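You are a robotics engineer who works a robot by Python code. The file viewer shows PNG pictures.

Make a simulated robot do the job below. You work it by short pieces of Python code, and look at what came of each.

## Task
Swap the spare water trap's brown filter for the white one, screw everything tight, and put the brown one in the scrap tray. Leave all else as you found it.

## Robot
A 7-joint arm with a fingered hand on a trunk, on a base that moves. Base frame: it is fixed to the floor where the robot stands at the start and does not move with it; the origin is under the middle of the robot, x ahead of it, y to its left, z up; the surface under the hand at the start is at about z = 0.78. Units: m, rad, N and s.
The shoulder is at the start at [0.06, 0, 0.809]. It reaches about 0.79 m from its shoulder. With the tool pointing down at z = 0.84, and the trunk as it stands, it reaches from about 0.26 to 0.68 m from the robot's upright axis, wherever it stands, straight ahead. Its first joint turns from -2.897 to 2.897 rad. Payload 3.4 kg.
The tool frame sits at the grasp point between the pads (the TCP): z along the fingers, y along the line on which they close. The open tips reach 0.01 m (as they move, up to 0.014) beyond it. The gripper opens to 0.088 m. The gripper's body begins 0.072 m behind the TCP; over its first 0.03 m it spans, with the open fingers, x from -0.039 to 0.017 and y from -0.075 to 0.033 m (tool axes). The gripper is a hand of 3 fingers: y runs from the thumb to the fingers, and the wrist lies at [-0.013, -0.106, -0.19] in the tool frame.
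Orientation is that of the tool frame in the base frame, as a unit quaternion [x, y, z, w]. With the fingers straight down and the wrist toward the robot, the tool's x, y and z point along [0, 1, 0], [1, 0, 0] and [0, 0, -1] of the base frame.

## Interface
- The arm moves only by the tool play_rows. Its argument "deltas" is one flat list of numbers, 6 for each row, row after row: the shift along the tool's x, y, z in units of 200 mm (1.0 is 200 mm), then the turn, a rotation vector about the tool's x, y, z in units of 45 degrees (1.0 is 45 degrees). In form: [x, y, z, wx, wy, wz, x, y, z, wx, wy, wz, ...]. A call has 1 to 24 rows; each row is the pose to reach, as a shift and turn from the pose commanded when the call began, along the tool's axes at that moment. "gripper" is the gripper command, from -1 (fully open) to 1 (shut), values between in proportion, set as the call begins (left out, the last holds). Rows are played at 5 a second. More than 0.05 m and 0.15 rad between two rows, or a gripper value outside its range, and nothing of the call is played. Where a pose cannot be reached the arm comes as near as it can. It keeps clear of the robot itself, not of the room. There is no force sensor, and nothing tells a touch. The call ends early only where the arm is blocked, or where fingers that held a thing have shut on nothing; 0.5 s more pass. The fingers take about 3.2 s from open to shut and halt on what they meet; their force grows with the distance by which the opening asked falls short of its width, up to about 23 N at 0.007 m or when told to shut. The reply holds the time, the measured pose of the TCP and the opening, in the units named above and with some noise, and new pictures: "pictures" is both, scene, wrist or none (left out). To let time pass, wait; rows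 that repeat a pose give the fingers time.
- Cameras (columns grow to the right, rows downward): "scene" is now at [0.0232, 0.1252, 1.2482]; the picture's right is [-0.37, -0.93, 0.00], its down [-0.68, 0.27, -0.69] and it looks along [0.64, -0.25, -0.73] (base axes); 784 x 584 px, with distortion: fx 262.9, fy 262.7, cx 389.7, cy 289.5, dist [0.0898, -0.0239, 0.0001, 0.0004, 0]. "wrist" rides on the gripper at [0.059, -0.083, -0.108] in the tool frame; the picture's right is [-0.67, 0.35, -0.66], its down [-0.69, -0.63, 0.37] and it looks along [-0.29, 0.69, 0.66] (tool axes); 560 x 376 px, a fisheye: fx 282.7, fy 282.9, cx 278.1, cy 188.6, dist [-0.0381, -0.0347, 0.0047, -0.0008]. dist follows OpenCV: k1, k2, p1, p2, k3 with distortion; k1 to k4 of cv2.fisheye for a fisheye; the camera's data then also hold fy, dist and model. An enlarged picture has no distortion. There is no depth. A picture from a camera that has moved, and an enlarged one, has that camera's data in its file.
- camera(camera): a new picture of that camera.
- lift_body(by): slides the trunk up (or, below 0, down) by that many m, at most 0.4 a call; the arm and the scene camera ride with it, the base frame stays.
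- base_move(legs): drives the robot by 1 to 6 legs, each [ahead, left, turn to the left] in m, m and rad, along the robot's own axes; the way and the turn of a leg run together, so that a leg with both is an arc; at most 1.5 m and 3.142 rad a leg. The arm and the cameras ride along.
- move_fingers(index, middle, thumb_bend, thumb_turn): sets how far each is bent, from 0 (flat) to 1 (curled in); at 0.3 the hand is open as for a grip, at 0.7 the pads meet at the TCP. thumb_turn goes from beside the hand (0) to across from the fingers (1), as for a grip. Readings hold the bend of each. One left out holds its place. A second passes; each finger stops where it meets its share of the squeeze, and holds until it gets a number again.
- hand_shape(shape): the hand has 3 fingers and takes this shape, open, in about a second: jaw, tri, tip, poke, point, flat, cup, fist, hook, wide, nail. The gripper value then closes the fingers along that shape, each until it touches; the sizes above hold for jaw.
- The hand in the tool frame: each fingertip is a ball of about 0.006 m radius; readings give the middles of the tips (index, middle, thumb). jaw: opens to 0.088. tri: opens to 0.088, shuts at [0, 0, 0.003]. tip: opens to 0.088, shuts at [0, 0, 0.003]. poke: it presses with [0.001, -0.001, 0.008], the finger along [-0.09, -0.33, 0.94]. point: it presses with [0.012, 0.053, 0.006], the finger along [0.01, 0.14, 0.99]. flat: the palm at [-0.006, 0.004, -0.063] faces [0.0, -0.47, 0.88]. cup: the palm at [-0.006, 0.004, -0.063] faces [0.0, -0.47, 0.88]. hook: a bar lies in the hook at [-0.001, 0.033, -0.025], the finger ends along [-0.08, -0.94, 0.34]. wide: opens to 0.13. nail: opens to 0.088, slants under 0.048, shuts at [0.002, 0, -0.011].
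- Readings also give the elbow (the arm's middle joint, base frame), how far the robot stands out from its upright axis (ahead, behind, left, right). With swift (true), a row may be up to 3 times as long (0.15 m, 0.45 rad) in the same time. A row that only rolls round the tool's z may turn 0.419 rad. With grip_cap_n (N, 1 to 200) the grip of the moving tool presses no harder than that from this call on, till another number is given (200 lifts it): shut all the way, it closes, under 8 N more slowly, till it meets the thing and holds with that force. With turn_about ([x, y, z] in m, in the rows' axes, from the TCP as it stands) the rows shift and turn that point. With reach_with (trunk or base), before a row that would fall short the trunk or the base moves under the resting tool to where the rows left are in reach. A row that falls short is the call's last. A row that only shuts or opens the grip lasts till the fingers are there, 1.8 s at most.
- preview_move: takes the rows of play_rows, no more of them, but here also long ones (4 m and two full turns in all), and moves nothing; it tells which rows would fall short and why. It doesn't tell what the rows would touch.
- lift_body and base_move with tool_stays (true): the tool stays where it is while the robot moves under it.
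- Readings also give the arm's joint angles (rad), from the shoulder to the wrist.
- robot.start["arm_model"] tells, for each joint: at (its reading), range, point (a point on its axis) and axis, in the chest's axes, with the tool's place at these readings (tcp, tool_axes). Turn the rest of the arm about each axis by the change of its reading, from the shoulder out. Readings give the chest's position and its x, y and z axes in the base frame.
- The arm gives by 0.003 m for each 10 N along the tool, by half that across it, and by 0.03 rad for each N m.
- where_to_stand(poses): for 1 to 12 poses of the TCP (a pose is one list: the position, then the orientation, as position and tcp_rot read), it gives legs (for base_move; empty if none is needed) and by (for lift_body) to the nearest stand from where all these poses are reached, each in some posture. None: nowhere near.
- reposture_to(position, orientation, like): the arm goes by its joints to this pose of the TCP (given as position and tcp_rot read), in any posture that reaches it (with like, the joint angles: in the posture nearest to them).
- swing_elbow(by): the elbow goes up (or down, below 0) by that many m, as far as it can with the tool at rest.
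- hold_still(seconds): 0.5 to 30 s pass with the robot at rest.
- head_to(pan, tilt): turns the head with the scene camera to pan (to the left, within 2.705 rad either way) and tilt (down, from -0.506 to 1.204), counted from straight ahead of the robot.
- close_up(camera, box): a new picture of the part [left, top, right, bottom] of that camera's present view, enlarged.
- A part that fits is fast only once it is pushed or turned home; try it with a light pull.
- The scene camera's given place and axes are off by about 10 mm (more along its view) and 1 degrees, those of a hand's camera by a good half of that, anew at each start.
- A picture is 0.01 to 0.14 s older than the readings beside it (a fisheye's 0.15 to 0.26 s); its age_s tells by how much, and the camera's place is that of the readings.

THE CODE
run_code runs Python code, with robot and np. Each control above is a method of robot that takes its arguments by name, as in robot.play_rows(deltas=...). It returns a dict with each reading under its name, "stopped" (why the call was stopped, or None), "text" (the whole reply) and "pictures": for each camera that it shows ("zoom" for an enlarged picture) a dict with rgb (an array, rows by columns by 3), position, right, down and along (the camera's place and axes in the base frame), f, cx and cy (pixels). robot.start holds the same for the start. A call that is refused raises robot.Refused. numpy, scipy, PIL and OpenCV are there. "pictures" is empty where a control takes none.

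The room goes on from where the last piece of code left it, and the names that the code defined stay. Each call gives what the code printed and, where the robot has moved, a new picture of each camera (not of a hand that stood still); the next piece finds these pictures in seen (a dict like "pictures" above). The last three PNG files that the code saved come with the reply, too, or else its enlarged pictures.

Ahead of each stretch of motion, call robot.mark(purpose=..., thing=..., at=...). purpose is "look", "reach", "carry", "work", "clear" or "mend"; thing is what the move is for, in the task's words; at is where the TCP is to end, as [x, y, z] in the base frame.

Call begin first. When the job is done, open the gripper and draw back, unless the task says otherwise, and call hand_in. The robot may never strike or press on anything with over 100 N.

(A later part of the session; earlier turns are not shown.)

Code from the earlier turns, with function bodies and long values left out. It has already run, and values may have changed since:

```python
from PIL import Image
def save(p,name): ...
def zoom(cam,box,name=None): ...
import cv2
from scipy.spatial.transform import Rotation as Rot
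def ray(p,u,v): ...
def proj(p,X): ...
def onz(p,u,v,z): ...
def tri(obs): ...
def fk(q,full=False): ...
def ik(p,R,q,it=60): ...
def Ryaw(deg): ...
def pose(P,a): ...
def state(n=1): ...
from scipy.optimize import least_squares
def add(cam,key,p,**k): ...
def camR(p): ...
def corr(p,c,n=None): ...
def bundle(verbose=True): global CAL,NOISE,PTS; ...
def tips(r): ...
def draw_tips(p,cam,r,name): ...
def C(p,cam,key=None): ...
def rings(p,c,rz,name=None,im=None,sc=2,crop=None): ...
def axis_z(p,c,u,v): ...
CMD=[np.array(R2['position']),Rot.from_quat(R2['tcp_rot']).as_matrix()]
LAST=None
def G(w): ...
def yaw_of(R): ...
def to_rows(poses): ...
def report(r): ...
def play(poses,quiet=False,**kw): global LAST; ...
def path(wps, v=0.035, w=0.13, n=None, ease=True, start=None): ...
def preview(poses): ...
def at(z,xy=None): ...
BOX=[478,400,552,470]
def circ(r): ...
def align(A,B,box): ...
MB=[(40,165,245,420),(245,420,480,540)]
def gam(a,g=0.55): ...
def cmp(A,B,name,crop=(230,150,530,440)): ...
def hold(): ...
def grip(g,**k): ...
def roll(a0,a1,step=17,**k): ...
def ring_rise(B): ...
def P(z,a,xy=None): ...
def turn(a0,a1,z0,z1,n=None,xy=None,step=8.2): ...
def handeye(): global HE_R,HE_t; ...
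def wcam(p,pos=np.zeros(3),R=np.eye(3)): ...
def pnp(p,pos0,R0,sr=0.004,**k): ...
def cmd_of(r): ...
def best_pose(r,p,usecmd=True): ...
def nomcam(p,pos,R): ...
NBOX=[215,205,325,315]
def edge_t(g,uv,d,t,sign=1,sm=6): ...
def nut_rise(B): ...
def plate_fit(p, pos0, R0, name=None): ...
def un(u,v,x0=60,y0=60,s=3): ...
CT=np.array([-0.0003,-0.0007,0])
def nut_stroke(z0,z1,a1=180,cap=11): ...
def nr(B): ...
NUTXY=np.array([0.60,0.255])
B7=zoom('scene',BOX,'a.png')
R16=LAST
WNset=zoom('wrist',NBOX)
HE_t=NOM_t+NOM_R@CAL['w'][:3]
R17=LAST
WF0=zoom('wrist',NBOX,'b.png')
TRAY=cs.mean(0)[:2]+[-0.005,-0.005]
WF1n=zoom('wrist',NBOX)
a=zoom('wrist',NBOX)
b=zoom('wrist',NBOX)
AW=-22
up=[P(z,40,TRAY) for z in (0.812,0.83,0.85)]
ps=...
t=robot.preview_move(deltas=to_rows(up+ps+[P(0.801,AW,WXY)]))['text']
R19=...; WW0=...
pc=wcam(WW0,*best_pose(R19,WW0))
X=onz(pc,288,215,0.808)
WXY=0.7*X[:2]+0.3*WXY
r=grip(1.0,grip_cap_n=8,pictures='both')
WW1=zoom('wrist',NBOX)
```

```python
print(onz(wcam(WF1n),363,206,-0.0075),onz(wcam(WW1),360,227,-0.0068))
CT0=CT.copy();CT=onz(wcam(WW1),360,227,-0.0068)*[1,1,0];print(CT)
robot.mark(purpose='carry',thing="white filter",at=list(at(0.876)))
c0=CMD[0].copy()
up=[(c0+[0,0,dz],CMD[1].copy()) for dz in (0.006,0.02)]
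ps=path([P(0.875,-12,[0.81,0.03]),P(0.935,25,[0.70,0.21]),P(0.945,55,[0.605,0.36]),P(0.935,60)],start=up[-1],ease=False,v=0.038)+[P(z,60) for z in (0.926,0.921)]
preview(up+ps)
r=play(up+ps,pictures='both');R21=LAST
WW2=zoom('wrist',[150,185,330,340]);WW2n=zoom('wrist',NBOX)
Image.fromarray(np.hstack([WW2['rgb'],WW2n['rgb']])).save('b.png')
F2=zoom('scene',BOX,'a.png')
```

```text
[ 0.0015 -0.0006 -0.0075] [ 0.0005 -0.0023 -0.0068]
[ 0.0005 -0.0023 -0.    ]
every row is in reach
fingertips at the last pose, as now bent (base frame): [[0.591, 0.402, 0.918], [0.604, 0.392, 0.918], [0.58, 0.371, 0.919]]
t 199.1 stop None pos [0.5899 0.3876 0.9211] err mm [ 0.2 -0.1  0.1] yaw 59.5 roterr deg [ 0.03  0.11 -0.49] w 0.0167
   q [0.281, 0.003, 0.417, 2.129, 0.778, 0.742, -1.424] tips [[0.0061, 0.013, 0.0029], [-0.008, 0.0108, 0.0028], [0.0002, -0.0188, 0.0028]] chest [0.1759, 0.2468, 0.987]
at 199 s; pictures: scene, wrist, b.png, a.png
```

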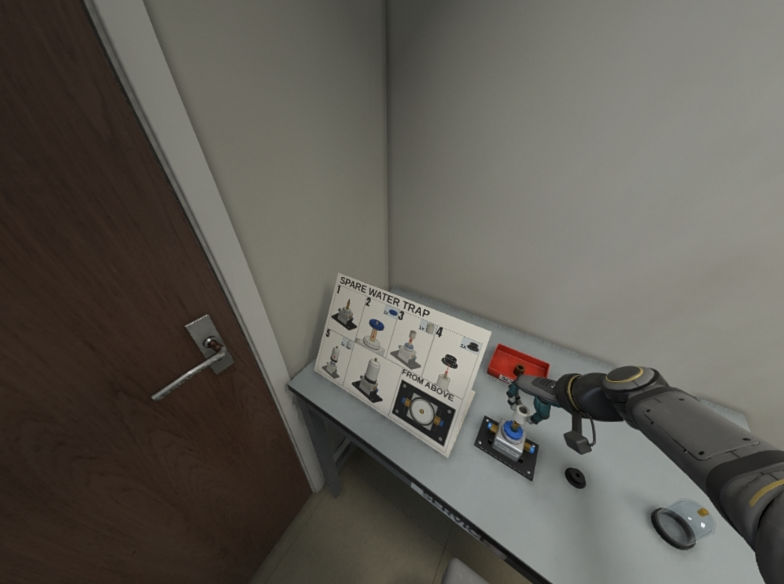

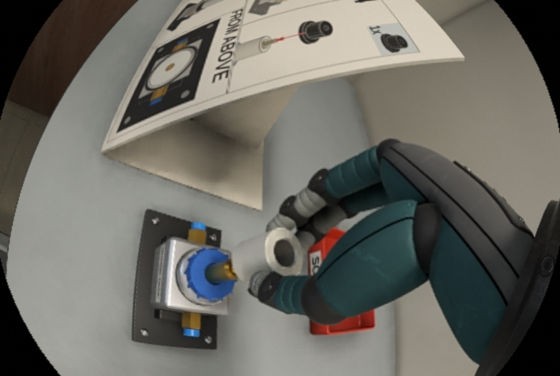

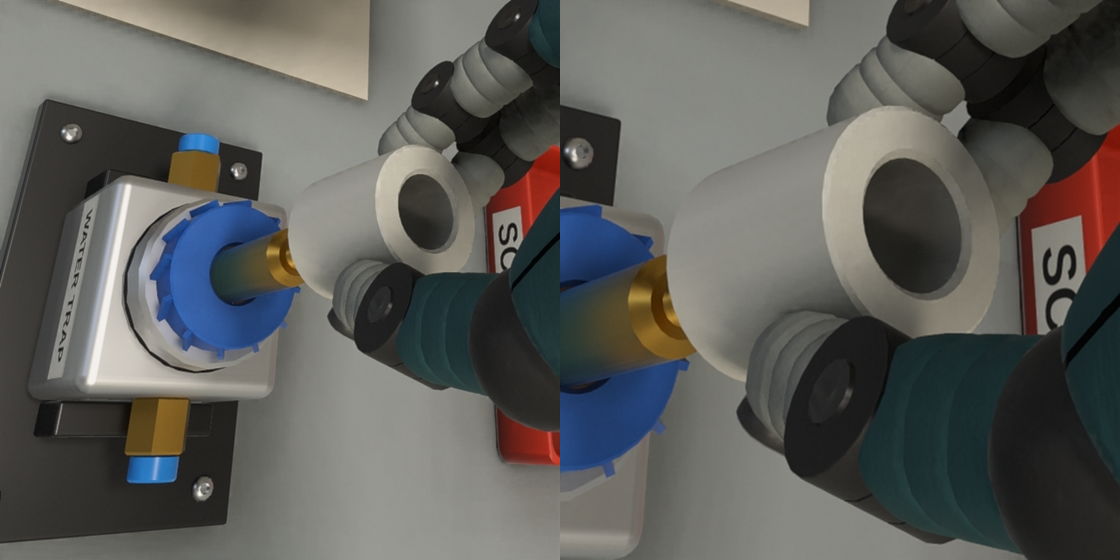

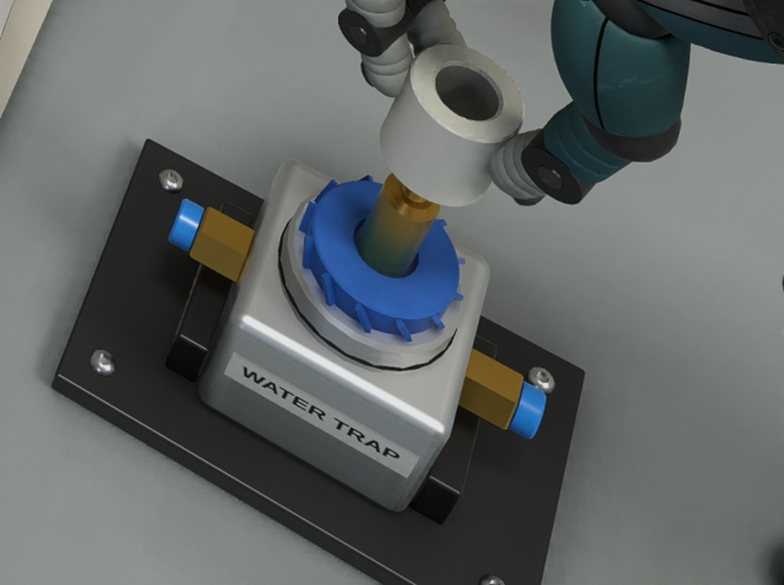

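```python
def scene_cam(B):
    b,sh=align(B7['rgb'],B['rgb'],MB);p=C(B7,'s','s15');p=dict(p);p['rgb']=b;return p
def wrist_cam(p,r,others=(),**k):
    pos,R=best_pose(r,p);d,rv,c=pnp(p,pos,R,**k);print('pnp',d,rv,c)
    pos=pos+d/1000;R=Rot.from_rotvec(np.radians(rv)).as_matrix()@R;print('true-cmd mm',((pos-cmd_of(r)[0])*1000).round(2))
    return [wcam(q,pos,R) for q in (p,)+tuple(others)]
def circle_pts(x,r_,z,t):
    R=Rot.from_rotvec([x[3],x[4],0]).as_matrix();return x[:3]+np.c_[r_*np.cos(t),r_*np.sin(t),z+0*t]@R.T
def fit_obj(x0,items,tilt_s=0.05):
    # items: (cam, r, z, list of pixel points on that circle)
    t=np.linspace(0,2*np.pi,721)
    def f(x):
        out=[]
        for p,r_,z,U in items:
            q=proj(p,circle_pts(x,r_,z,t))
            for u in np.array(U,float):
                i=min(np.argmin(((q-u)**2).sum(1)),719);d=q[i+1]-q[i];d/=np.linalg.norm(d);out.append(d[0]*(u-q[i])[1]-d[1]*(u-q[i])[0])
        return np.r_[out,x[3:]/tilt_s]
    s=least_squares(f,x0,x_scale=[1e-3]*3+[.03]*2,diff_step=None,loss='soft_l1');print('rms px',np.sqrt(np.mean(s.fun**2)).round(2));return s.x
def show(p,x,circles,crop=None,sc=2,g=0.8,extra=()):
    im=cv2.resize(gam(p['rgb'],g),None,fx=sc,fy=sc,interpolation=cv2.INTER_CUBIC);t=np.linspace(0,2*np.pi,70)
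    for xx,cs,col in ((x,circles,(0,255,0)),(np.r_[AXT,0,0,0],extra,(255,0,255))):
        for r_,z in cs:
            for u,v in (proj(p,circle_pts(xx,r_,z,t))+.5)*sc-.5: cv2.circle(im,(int(round(u)),int(round(v))),1,col,-1)
    if crop: im=im[crop[1]*sc:crop[3]*sc,crop[0]*sc:crop[2]*sc]
    return im
AXT=np.array([0.5883,0.3857])
ps_=scene_cam(F2);pw,pwn=wrist_cam(WW2,R21,[WW2n],FL=(71,133),BL=(238,171),BR=(203,489),cFL=(47,99),cBL=(262,153),cBR=(227,524))
X,e=tri([(ps_,468,91),(pwn,356,224)]);print('top',X,e,(X[:2]-AXT)*1000)
x=np.r_[X,0,0];FC=[(0.012,-0.0005),(0.0067,-0.001),(0.012,-0.0275)];EX=[(0.006,0.880),(0.0165,0.855),(0.0215,0.8375)]
Image.fromarray(show(ps_,x,FC,(260,20,560,390),3,extra=EX)).save('a.png')
Image.fromarray(show(pwn,x,FC,(0,60,480,480),2,extra=EX)).save('b.png')
Image.fromarray(show(pw,x,FC,(100,110,500,400),3,extra=EX)).save('c.png')
```

```text
pnp [-0.54  0.54 -0.43] [ 0.07 -0.02 -0.03] 4.2
true-cmd mm [-0.3  -0.2  -0.28]
top [0.5872 0.3855 0.9289] [0.0009, 0.0009] [-1.0573 -0.1797]
at 199 s; pictures: a.png, b.png, c.png
```

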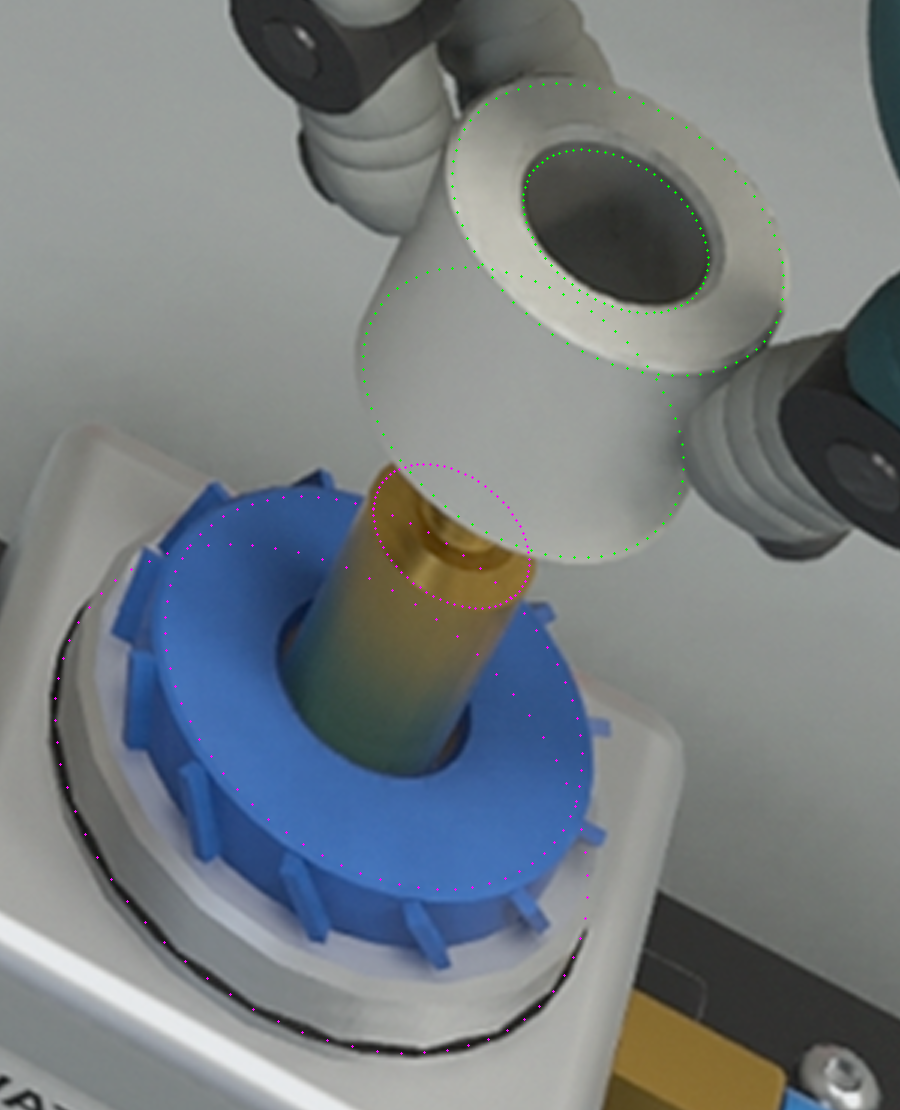

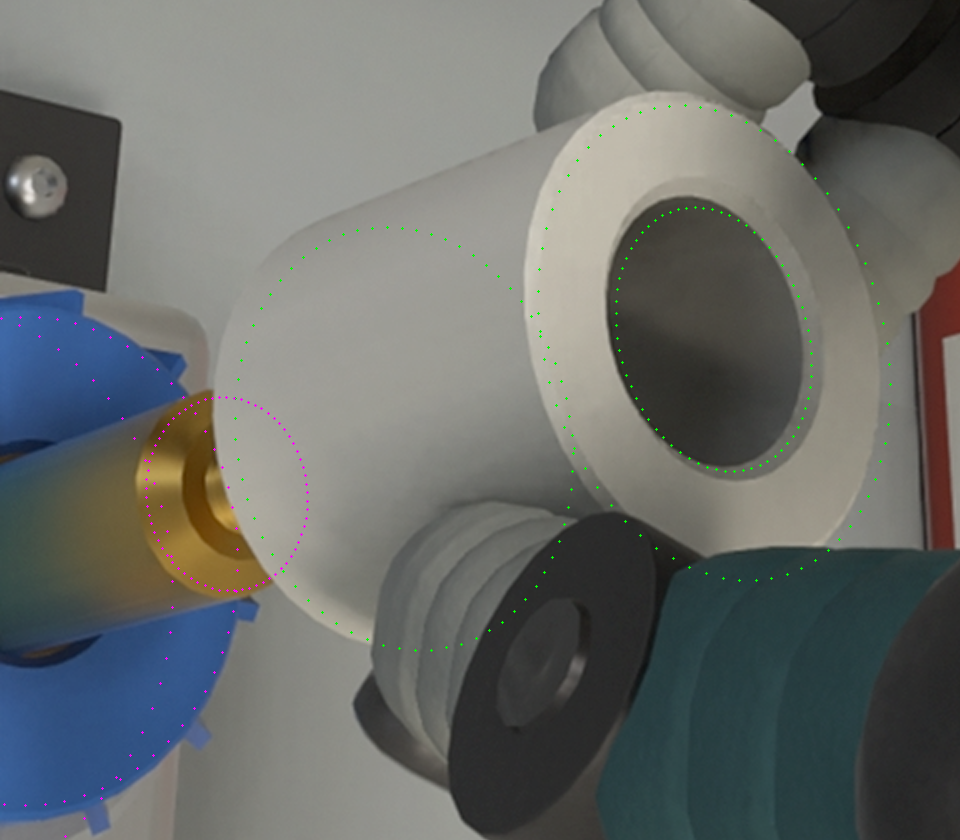

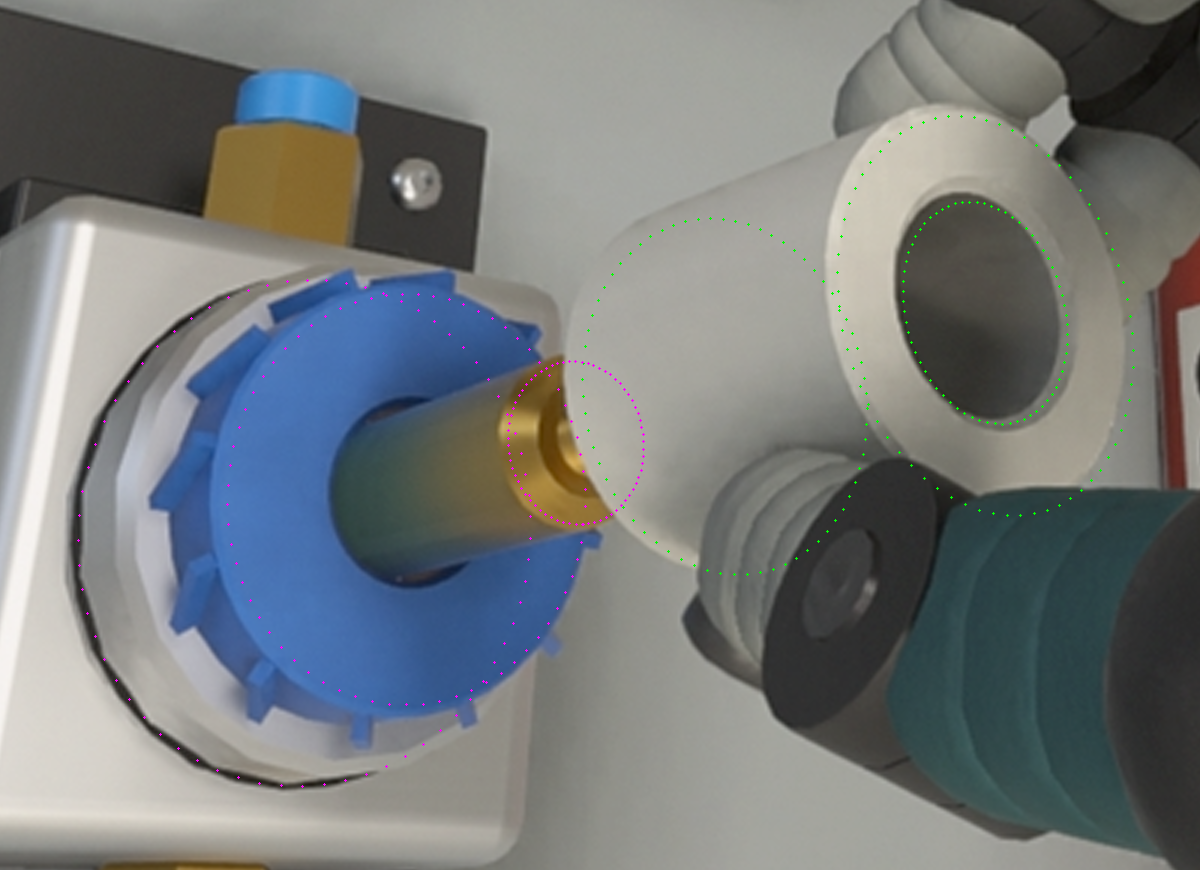

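```python
for z in (0.9270,0.928,0.929):
    print(z,(onz(ps_,468.5,90,z)[:2]-AXT)*1000,(onz(pwn,356,223,z)[:2]-AXT)*1000)
for z in (0.878,0.879,0.880,0.881):
    print('stem shoulder',z,(onz(ps_,411,199,z)[:2]-AXT)*1000,(onz(pw,289.5,257,z)[:2]-AXT)*1000)
# earlier brown-on-stem view: stem tip in tool frame
print(onz(wcam(WF0),446,185,-(0.8937-0.8756))*1000, Ryaw(60).T@(np.r_[AXT,0.876]-best_pose(R17,WF0)[0])*1000)
```

```text
0.927 [ 1.7676 -0.8092] [-0.4481  0.6108]
0.928 [ 1.0146 -0.6679] [-1.3626  0.2781]
0.929 [ 0.2615 -0.5266] [-2.277  -0.0545]
stem shoulder 0.878 [ 1.2532 -0.5292] [0.5582 0.3283]
stem shoulder 0.879 [ 0.5667 -0.4007] [-0.057  0.109]
stem shoulder 0.88 [-0.1198 -0.2722] [-0.6722 -0.1104]
stem shoulder 0.881 [-0.8062 -0.1438] [-1.2874 -0.3298]
[  0.3025   0.1009 -18.1   ] [ 0.6119  0.0959 -0.2852]
at 199 s; pictures: none, as the robot has not moved
```

```python
r=play([P(z,60) for z in (0.917,0.912,0.907,0.903,0.900,0.897,0.894)],pictures='both')
WW3n=zoom('wrist',NBOX)
Image.fromarray(np.hstack([WW2n['rgb'],WW3n['rgb']])).save('b.png')
F3=zoom('scene',BOX,'a.png')
```

```text
t 201.0 stop None pos [0.5902 0.3882 0.8956] err mm [0.5 0.5 1.6] yaw 59.5 roterr deg [ 0.06  0.22 -0.49] w 0.0167
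   q [0.274, 0.063, 0.421, 2.166, 0.822, 0.663, -1.501] tips [[0.0061, 0.013, 0.0029], [-0.008, 0.0108, 0.0028], [0.0002, -0.0188, 0.0028]] chest [0.1759, 0.2468, 0.987]
at 201 s; pictures: scene, wrist, b.png, a.png
```

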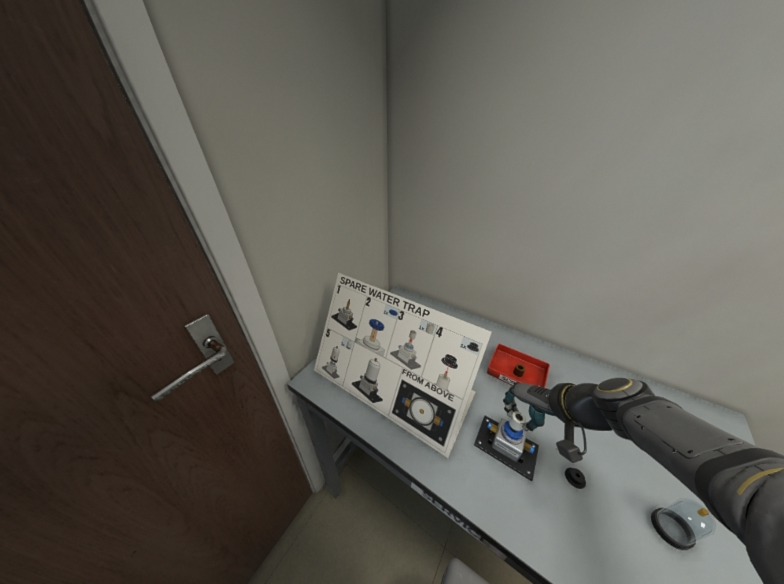

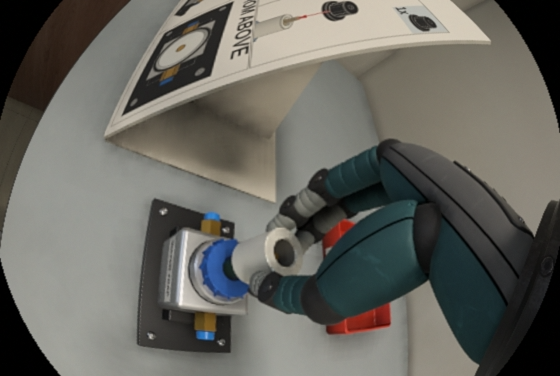

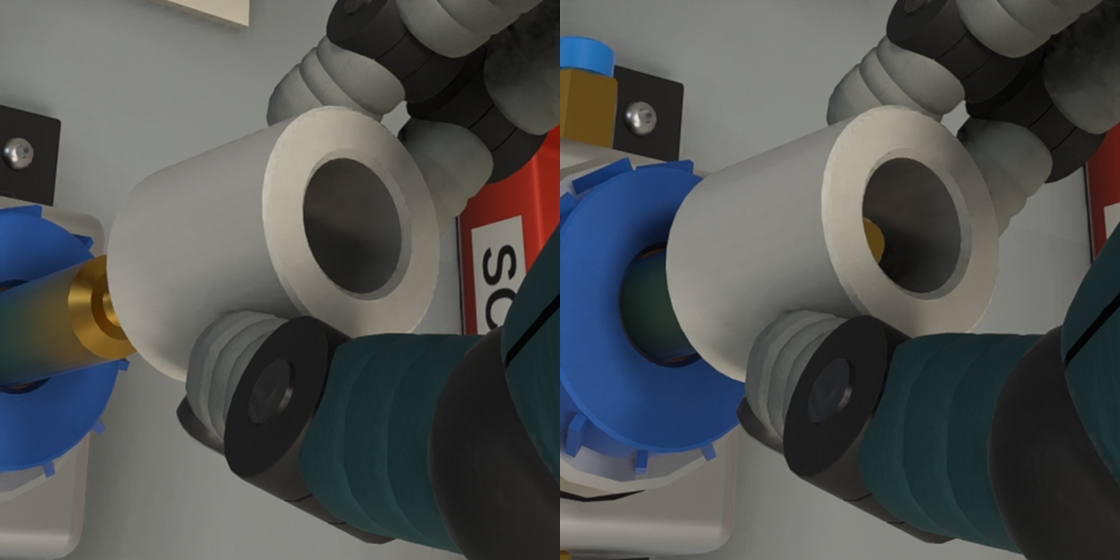

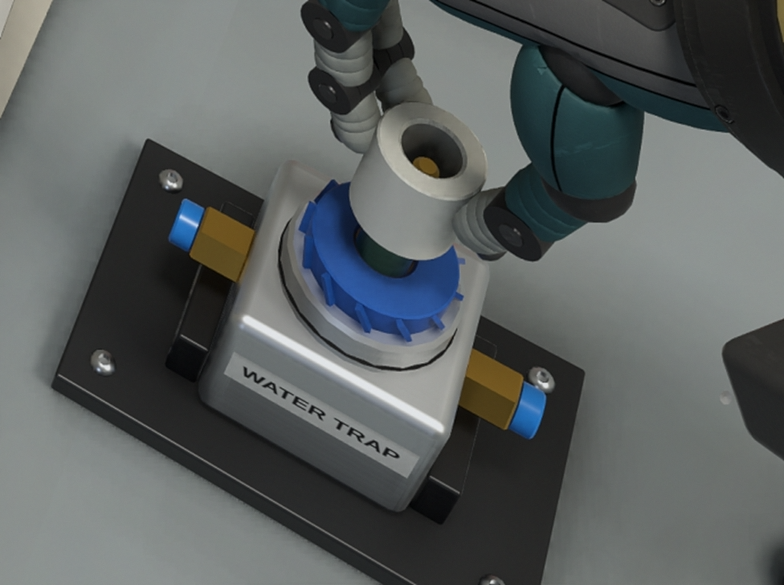

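```python
r=play([P(z,60) for z in (0.890,0.885,0.880,0.877,0.8753)])
a=zoom('wrist',NBOX)
robot.mark(purpose='clear',thing="white filter",at=list(at(0.915)))
r=grip(G(0.044),pictures='both')
b=zoom('wrist',NBOX);Image.fromarray(np.hstack([a['rgb'],b['rgb']])).save('c.png')
up=[P(z,60) for z in (0.882,0.897,0.914)]
CT=CT0.copy()
Xn=onz(wcam(WNset,*best_pose(R16,WNset)),346,221,0.7805+0.0156);print('nut on bench',Xn)
NXY=0.5*(Xn[:2]+NUTXY)
robot.mark(purpose='reach',thing="black filter nut",at=list(at(0.794,NXY)))
ps=path([P(0.926,64,[0.59,0.365]),P(0.915,74,[0.595,0.31]),P(0.87,86,[0.60,0.262]),P(0.84,90,NXY)],start=up[-1],ease=False,v=0.03)+[P(z,90,NXY) for z in (0.824,0.816)]
r=play(up+ps,pictures='both');R22=LAST
WNh=zoom('wrist',NBOX,'b.png');F4=zoom('scene',BOX)
cmp(B7,F4,'a.png',crop=(270,80,550,360))
```

```text
t 202.4 stop None pos [0.5912 0.3865 0.8768] err mm [ 1.5 -1.2  1.5] yaw 59.5 roterr deg [ 0.03  0.11 -0.49] w 0.0167
   q [0.274, 0.106, 0.422, 2.187, 0.86, 0.613, -1.564] tips [[0.0061, 0.013, 0.0029], [-0.008, 0.0108, 0.0028], [0.0002, -0.0188, 0.0028]] chest [0.1758, 0.2468, 0.9871]
t 203.8 stop None pos [0.5901 0.3877 0.8746] err mm [ 0.4 -0.  -0.7] yaw 59.5 roterr deg [ 0.06  0.22 -0.49] w 0.0432
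   q [0.274, 0.108, 0.422, 2.189, 0.86, 0.611, -1.567] tips [[0.005, 0.0287, 0.0043], [-0.0083, 0.0278, 0.0043], [-0.0002, -0.0283, 0.0024]] chest [0.176, 0.2468, 0.987]
nut on bench [0.6006 0.2546 0.7961]
t 206.4 stop None pos [0.5992 0.2564 0.8141] err mm [-0.8  0.9 -1.9] yaw 89.7 roterr deg [-0.11  0.11 -0.34] w 0.0433
   q [0.466, 0.48, 0.246, 1.904, 0.609, 1.028, -2.19] tips [[0.005, 0.0287, 0.0043], [-0.0083, 0.0278, 0.0043], [-0.0002, -0.0283, 0.0024]] chest [0.1761, 0.2466, 0.987]
shift [ 0.5454 -1.2557]
at 206 s; pictures: scene, wrist, c.png, b.png, a.png
```

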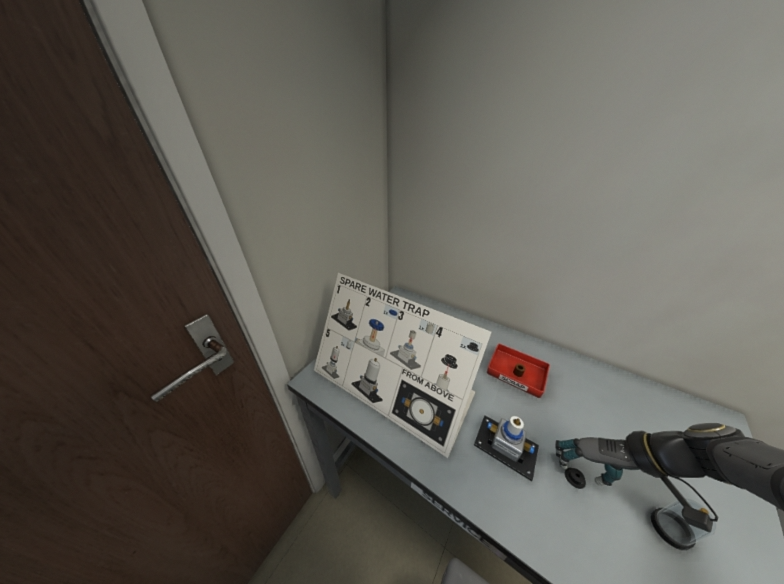

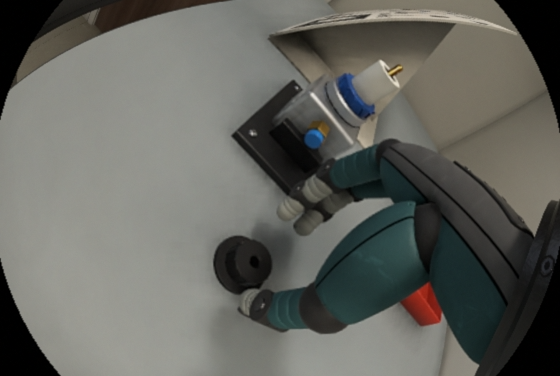

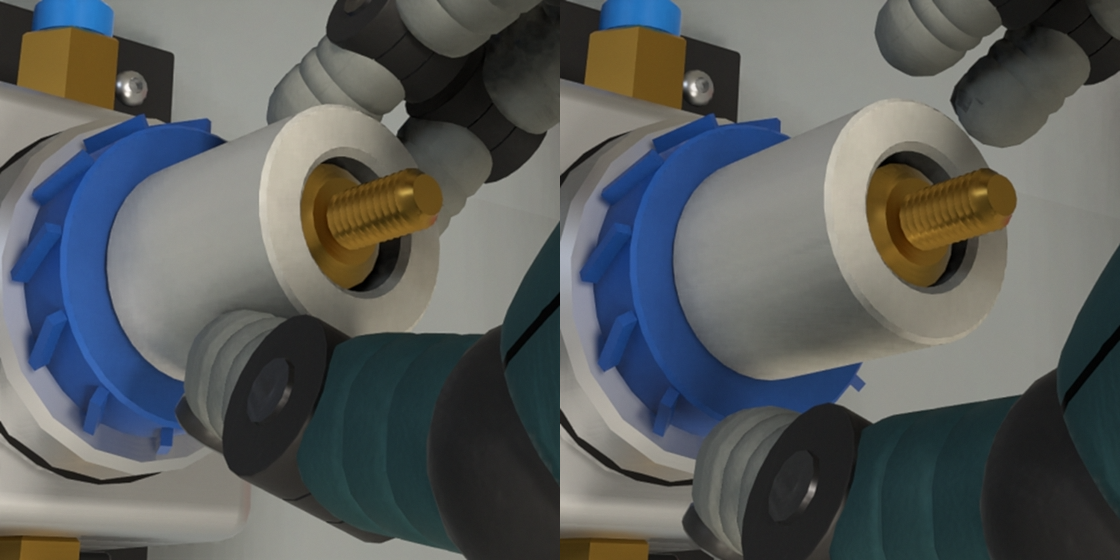

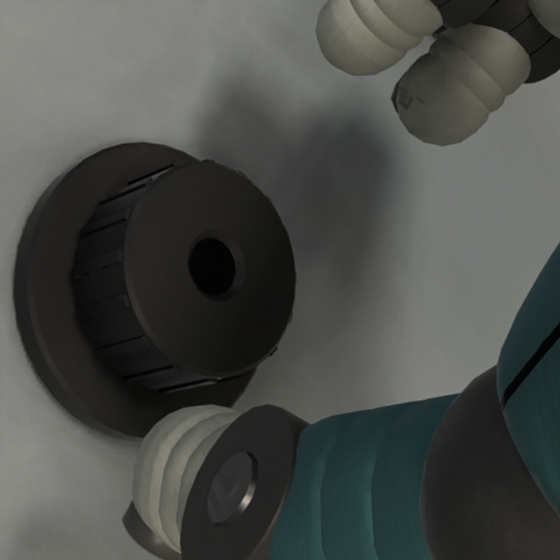

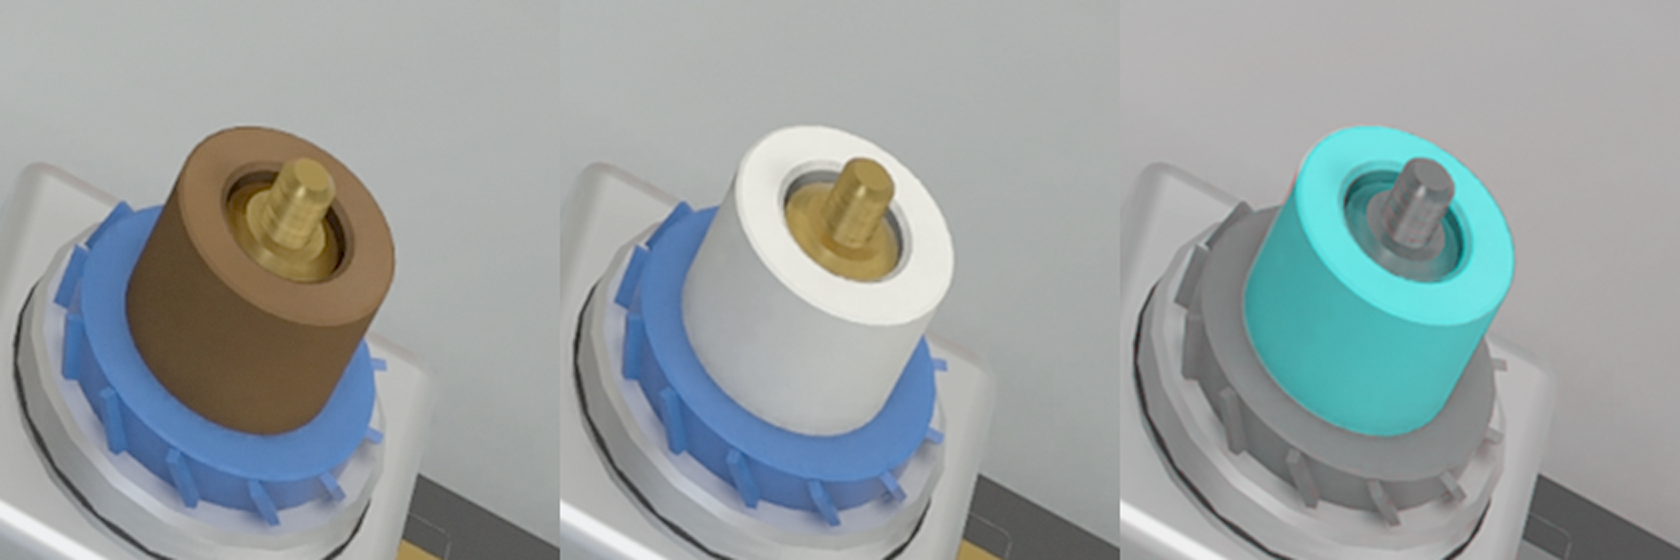

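```python
pos,R=best_pose(R22,WNh);print(pos,onz(wcam(WNh),216,265,pos[2]-0.7961)*1000)
r=play([P(z,90,NXY) for z in (0.810,0.802,0.797,0.7945)])
a=zoom('wrist',NBOX)
r=grip(1.0,grip_cap_n=11,pictures='both');print(circ(r));R23=LAST
WNg=zoom('wrist',NBOX);Image.fromarray(gam(np.hstack([a['rgb'],WNg['rgb']]))).save('b.png');WNg0=a
```

```text
[0.5993 0.2555 0.8149] [ 0.5291 -1.2201 18.7807]
t 208.0 stop None pos [0.5998 0.2552 0.7938] err mm [-0.2 -0.3 -0.7] yaw 89.7 roterr deg [-0.11  0.11 -0.34] w 0.0433
   q [0.464, 0.536, 0.248, 1.902, 0.613, 0.981, -2.22] tips [[0.005, 0.0287, 0.0043], [-0.0083, 0.0278, 0.0043], [-0.0002, -0.0283, 0.0024]] chest [0.1762, 0.2466, 0.987]
t 210.0 stop None pos [0.5997 0.2552 0.7939] err mm [-0.3 -0.3 -0.6] yaw 89.7 roterr deg [-0.11  0.11 -0.34] w 0.0176
   q [0.464, 0.536, 0.248, 1.902, 0.613, 0.981, -2.22] tips [[0.0049, 0.0128, 0.0033], [-0.0104, 0.0123, 0.0022], [-0.0004, -0.0176, 0.0017]] chest [0.1762, 0.2466, 0.987]
(array([-0.0023, -0.0016]), np.float64(0.016102025825405018))
at 210 s; pictures: scene, wrist, b.png
```

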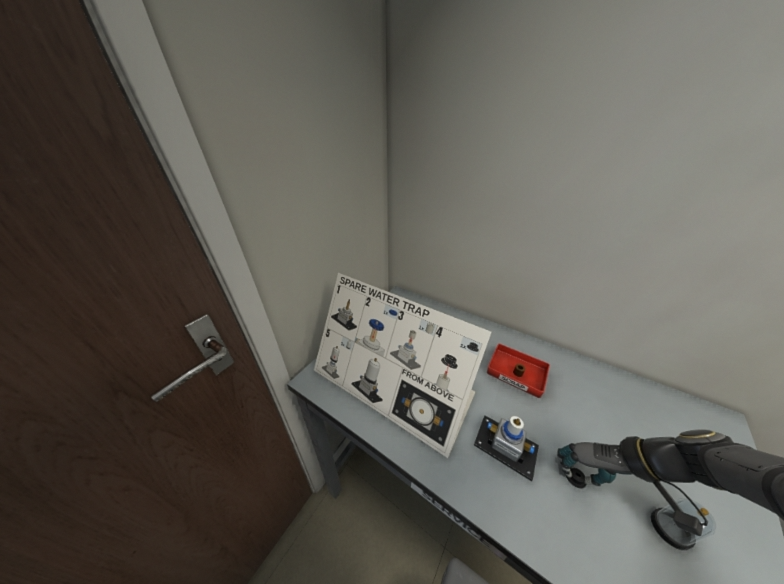

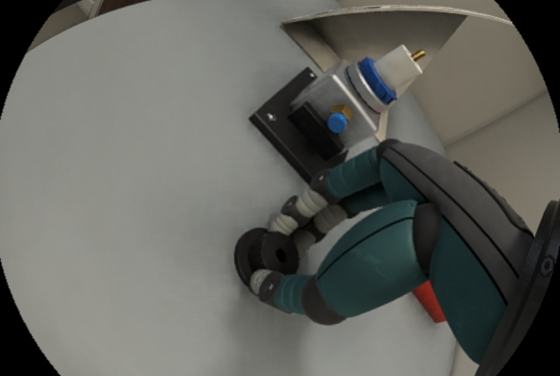

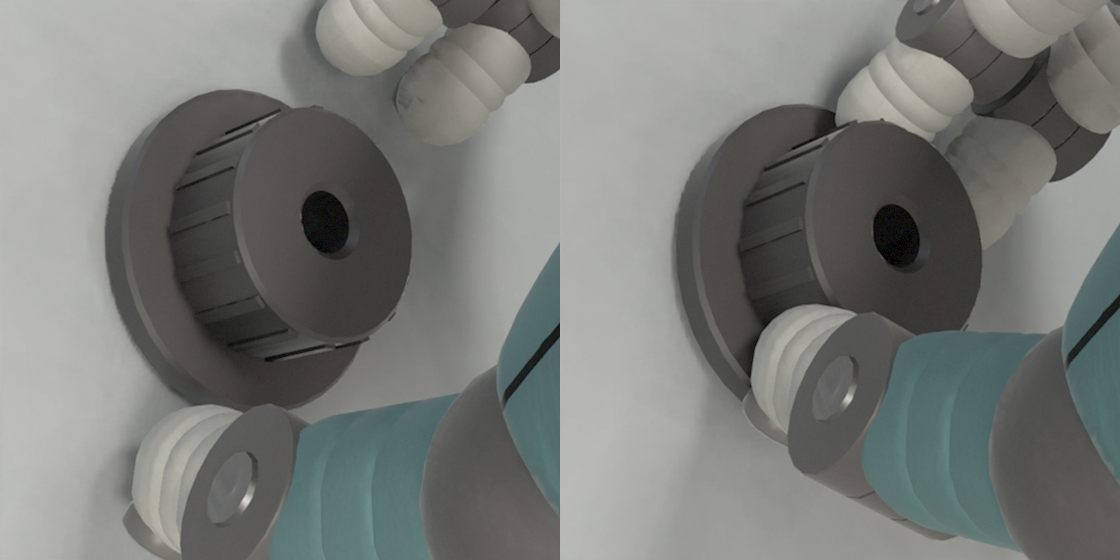

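```python
CT=onz(wcam(WNg),341,234,-0.0021)*[1,1,0];print(CT)
robot.mark(purpose='carry',thing="black filter nut",at=list(at(0.900)))
c0=CMD[0].copy()
up=[(c0+[0,0,dz],CMD[1].copy()) for dz in (0.006,0.02)]
ps=path([P(0.885,112,[0.599,0.27]),P(0.928,152,[0.592,0.335]),P(0.928,176,[0.5886,0.38]),P(0.921,180)],start=up[-1],ease=False,v=0.03)+[P(z,180) for z in (0.916,0.9135)]
preview(up+ps)
r=play(up+ps,pictures='both');R24=LAST
WA=zoom('wrist',[100,185,350,360]);WAn=zoom('wrist',NBOX)
Image.fromarray(gam(cv2.resize(WA['rgb'][60:420,60:500],None,fx=3,fy=3,interpolation=cv2.INTER_CUBIC))).save('c.png')
Image.fromarray(gam(np.hstack([WNg['rgb'],WAn['rgb']]))).save('b.png')
F5=zoom('scene',BOX,'a.png')
```

```text
[-0.0007 -0.0011 -0.    ]
every row is in reach
fingertips at the last pose, as now bent (base frame): [[0.574, 0.38, 0.91], [0.575, 0.395, 0.91], [0.605, 0.385, 0.911]]
t 213.8 stop None pos [0.586  0.3861 0.9123] err mm [-1.1  0.8 -1.2] yaw 179.8 roterr deg [-0.16  0.16 -0.16] w 0.0175
   q [0.03, 0.682, 0.536, 1.306, -0.035, 1.817, -2.637] tips [[0.0049, 0.0128, 0.0033], [-0.0093, 0.0111, 0.0031], [-0.0013, -0.0181, 0.0014]] chest [0.1763, 0.247, 0.987]
at 214 s; pictures: scene, wrist, c.png, b.png, a.png
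```

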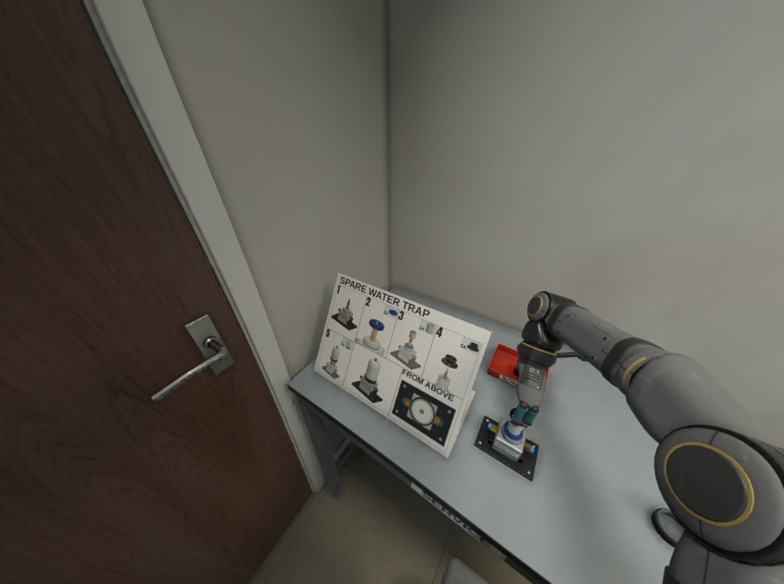

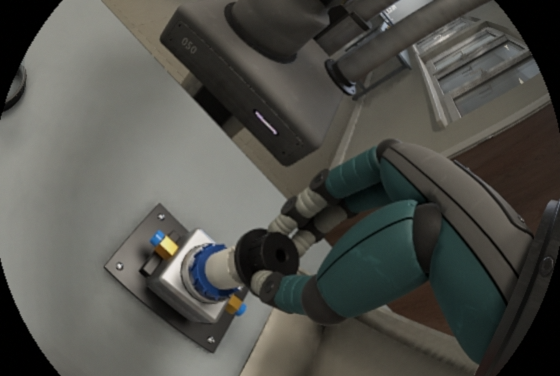

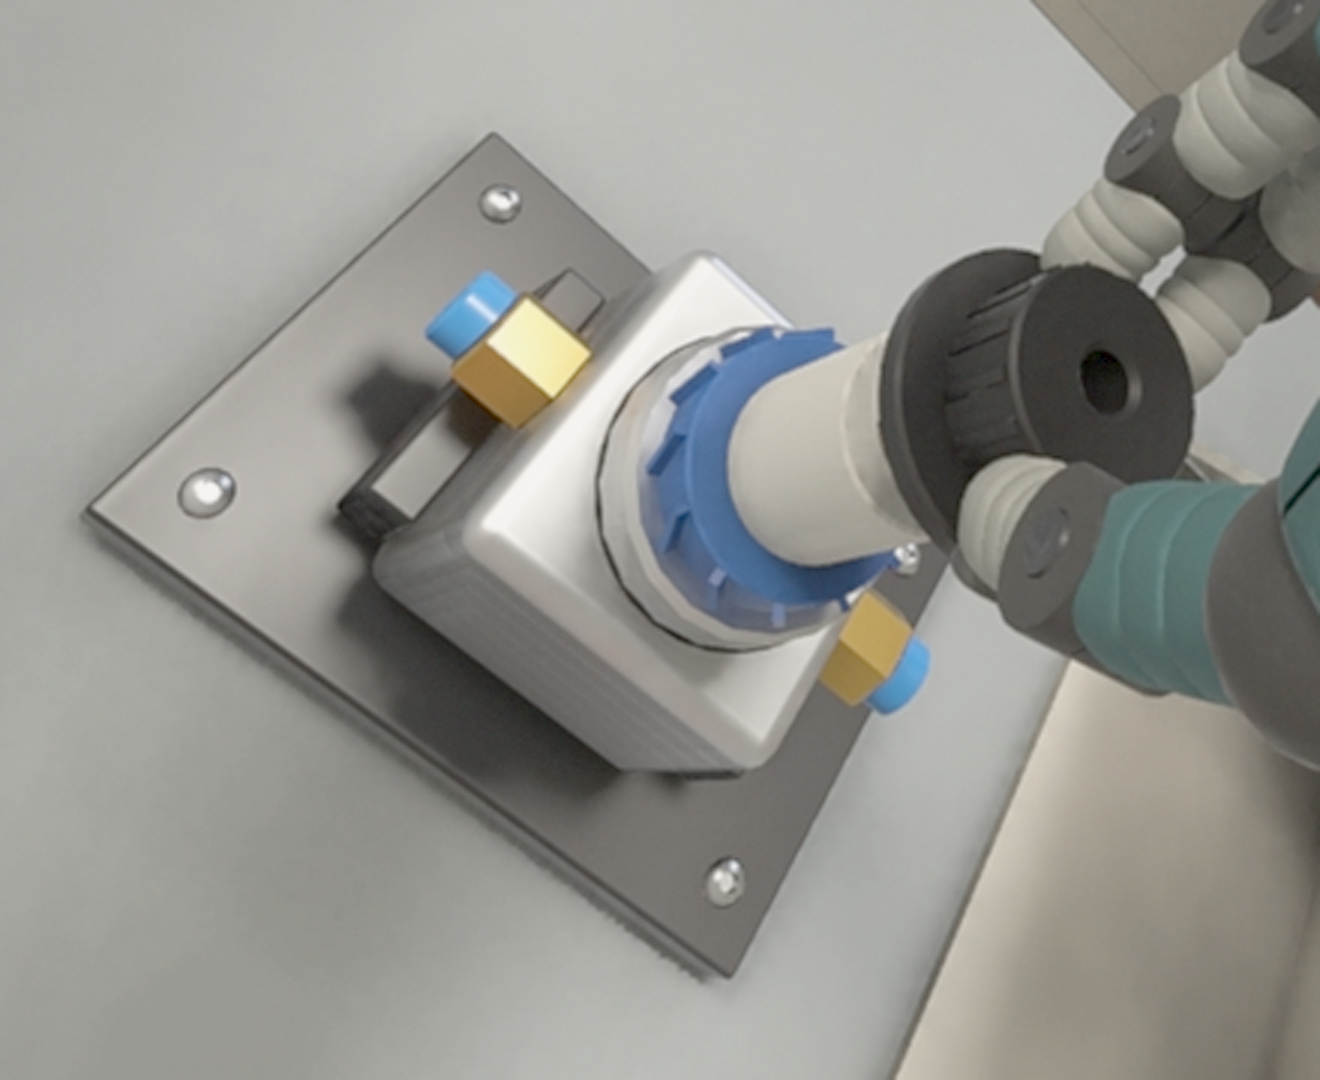

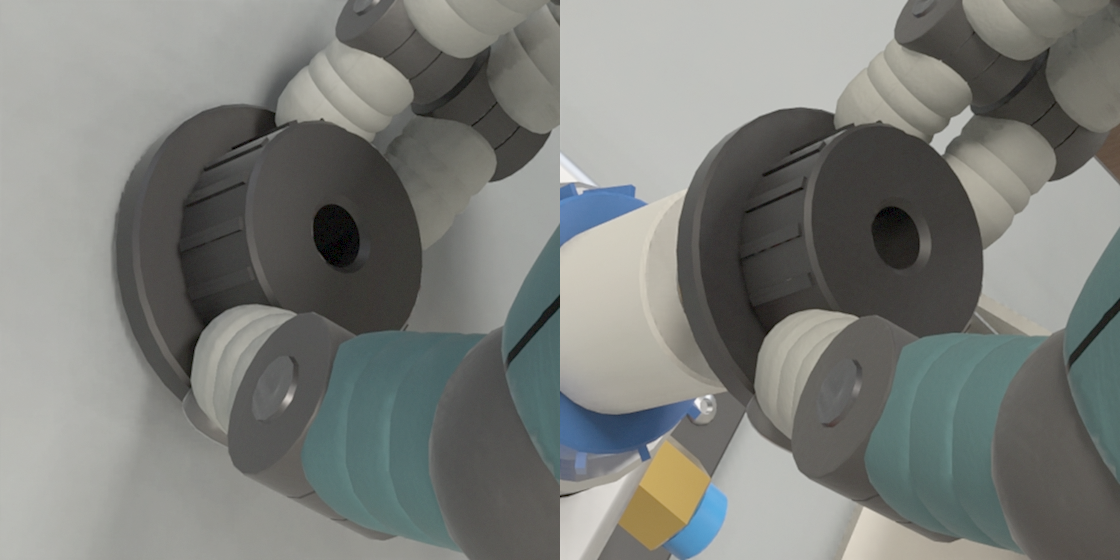

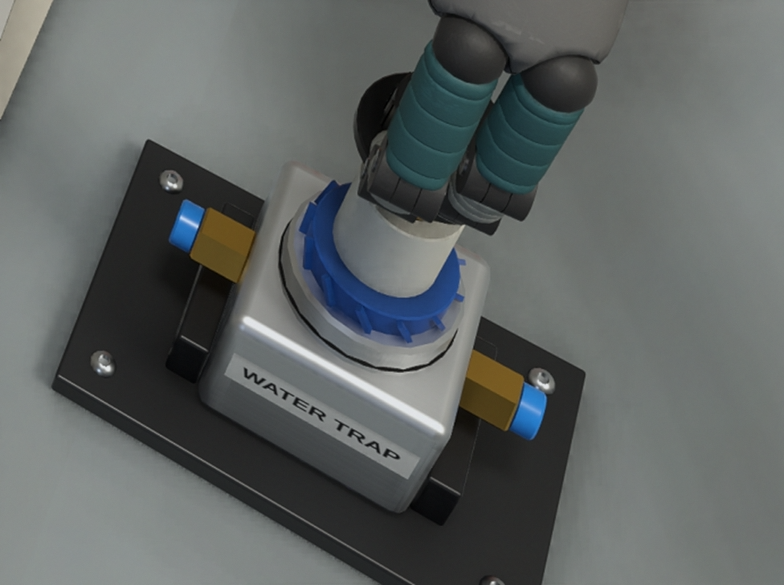

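```python
pw,pwn=wrist_cam(WA,R24,[WAn],BR=un(207,492),BL=un(725,882),FR=un(501,202),FL=un(903,555),cBR=un(87,509),cBL=un(730,978),cFR=un(494,131))
ztcp=pw['position'][2]-(Ryaw(180)@HE_t)[2];print(ztcp)
X=onz(pwn,341.5,237,ztcp+0.0021);print(X,(X[:2]-AXT)*1000)
NC=[(0.012,-0.0003),(0.0038,0),(0.0175,-0.0125),(0.0175,-0.015)];EX=[(0.012,0.8828),(0.017,0.855),(0.0215,0.8375)]
x=np.r_[X,0,0]
Image.fromarray(show(scene_cam(F5),x,NC,(260,20,560,390),3,g=0.6,extra=EX)).save('a.png')
Image.fromarray(show(pw,x,NC,(200,100,500,320),4,g=0.6,extra=EX)).save('c.png')
```

```text
pnp [ 1.39 -0.04  0.63] [ 0.09 -0.    0.1 ] 2.5
true-cmd mm [1.18 0.06 0.13]
0.9134629835868263
[0.5895 0.3864 0.9156] [1.2003 0.6692]
at 214 s; pictures: a.png, c.png
```

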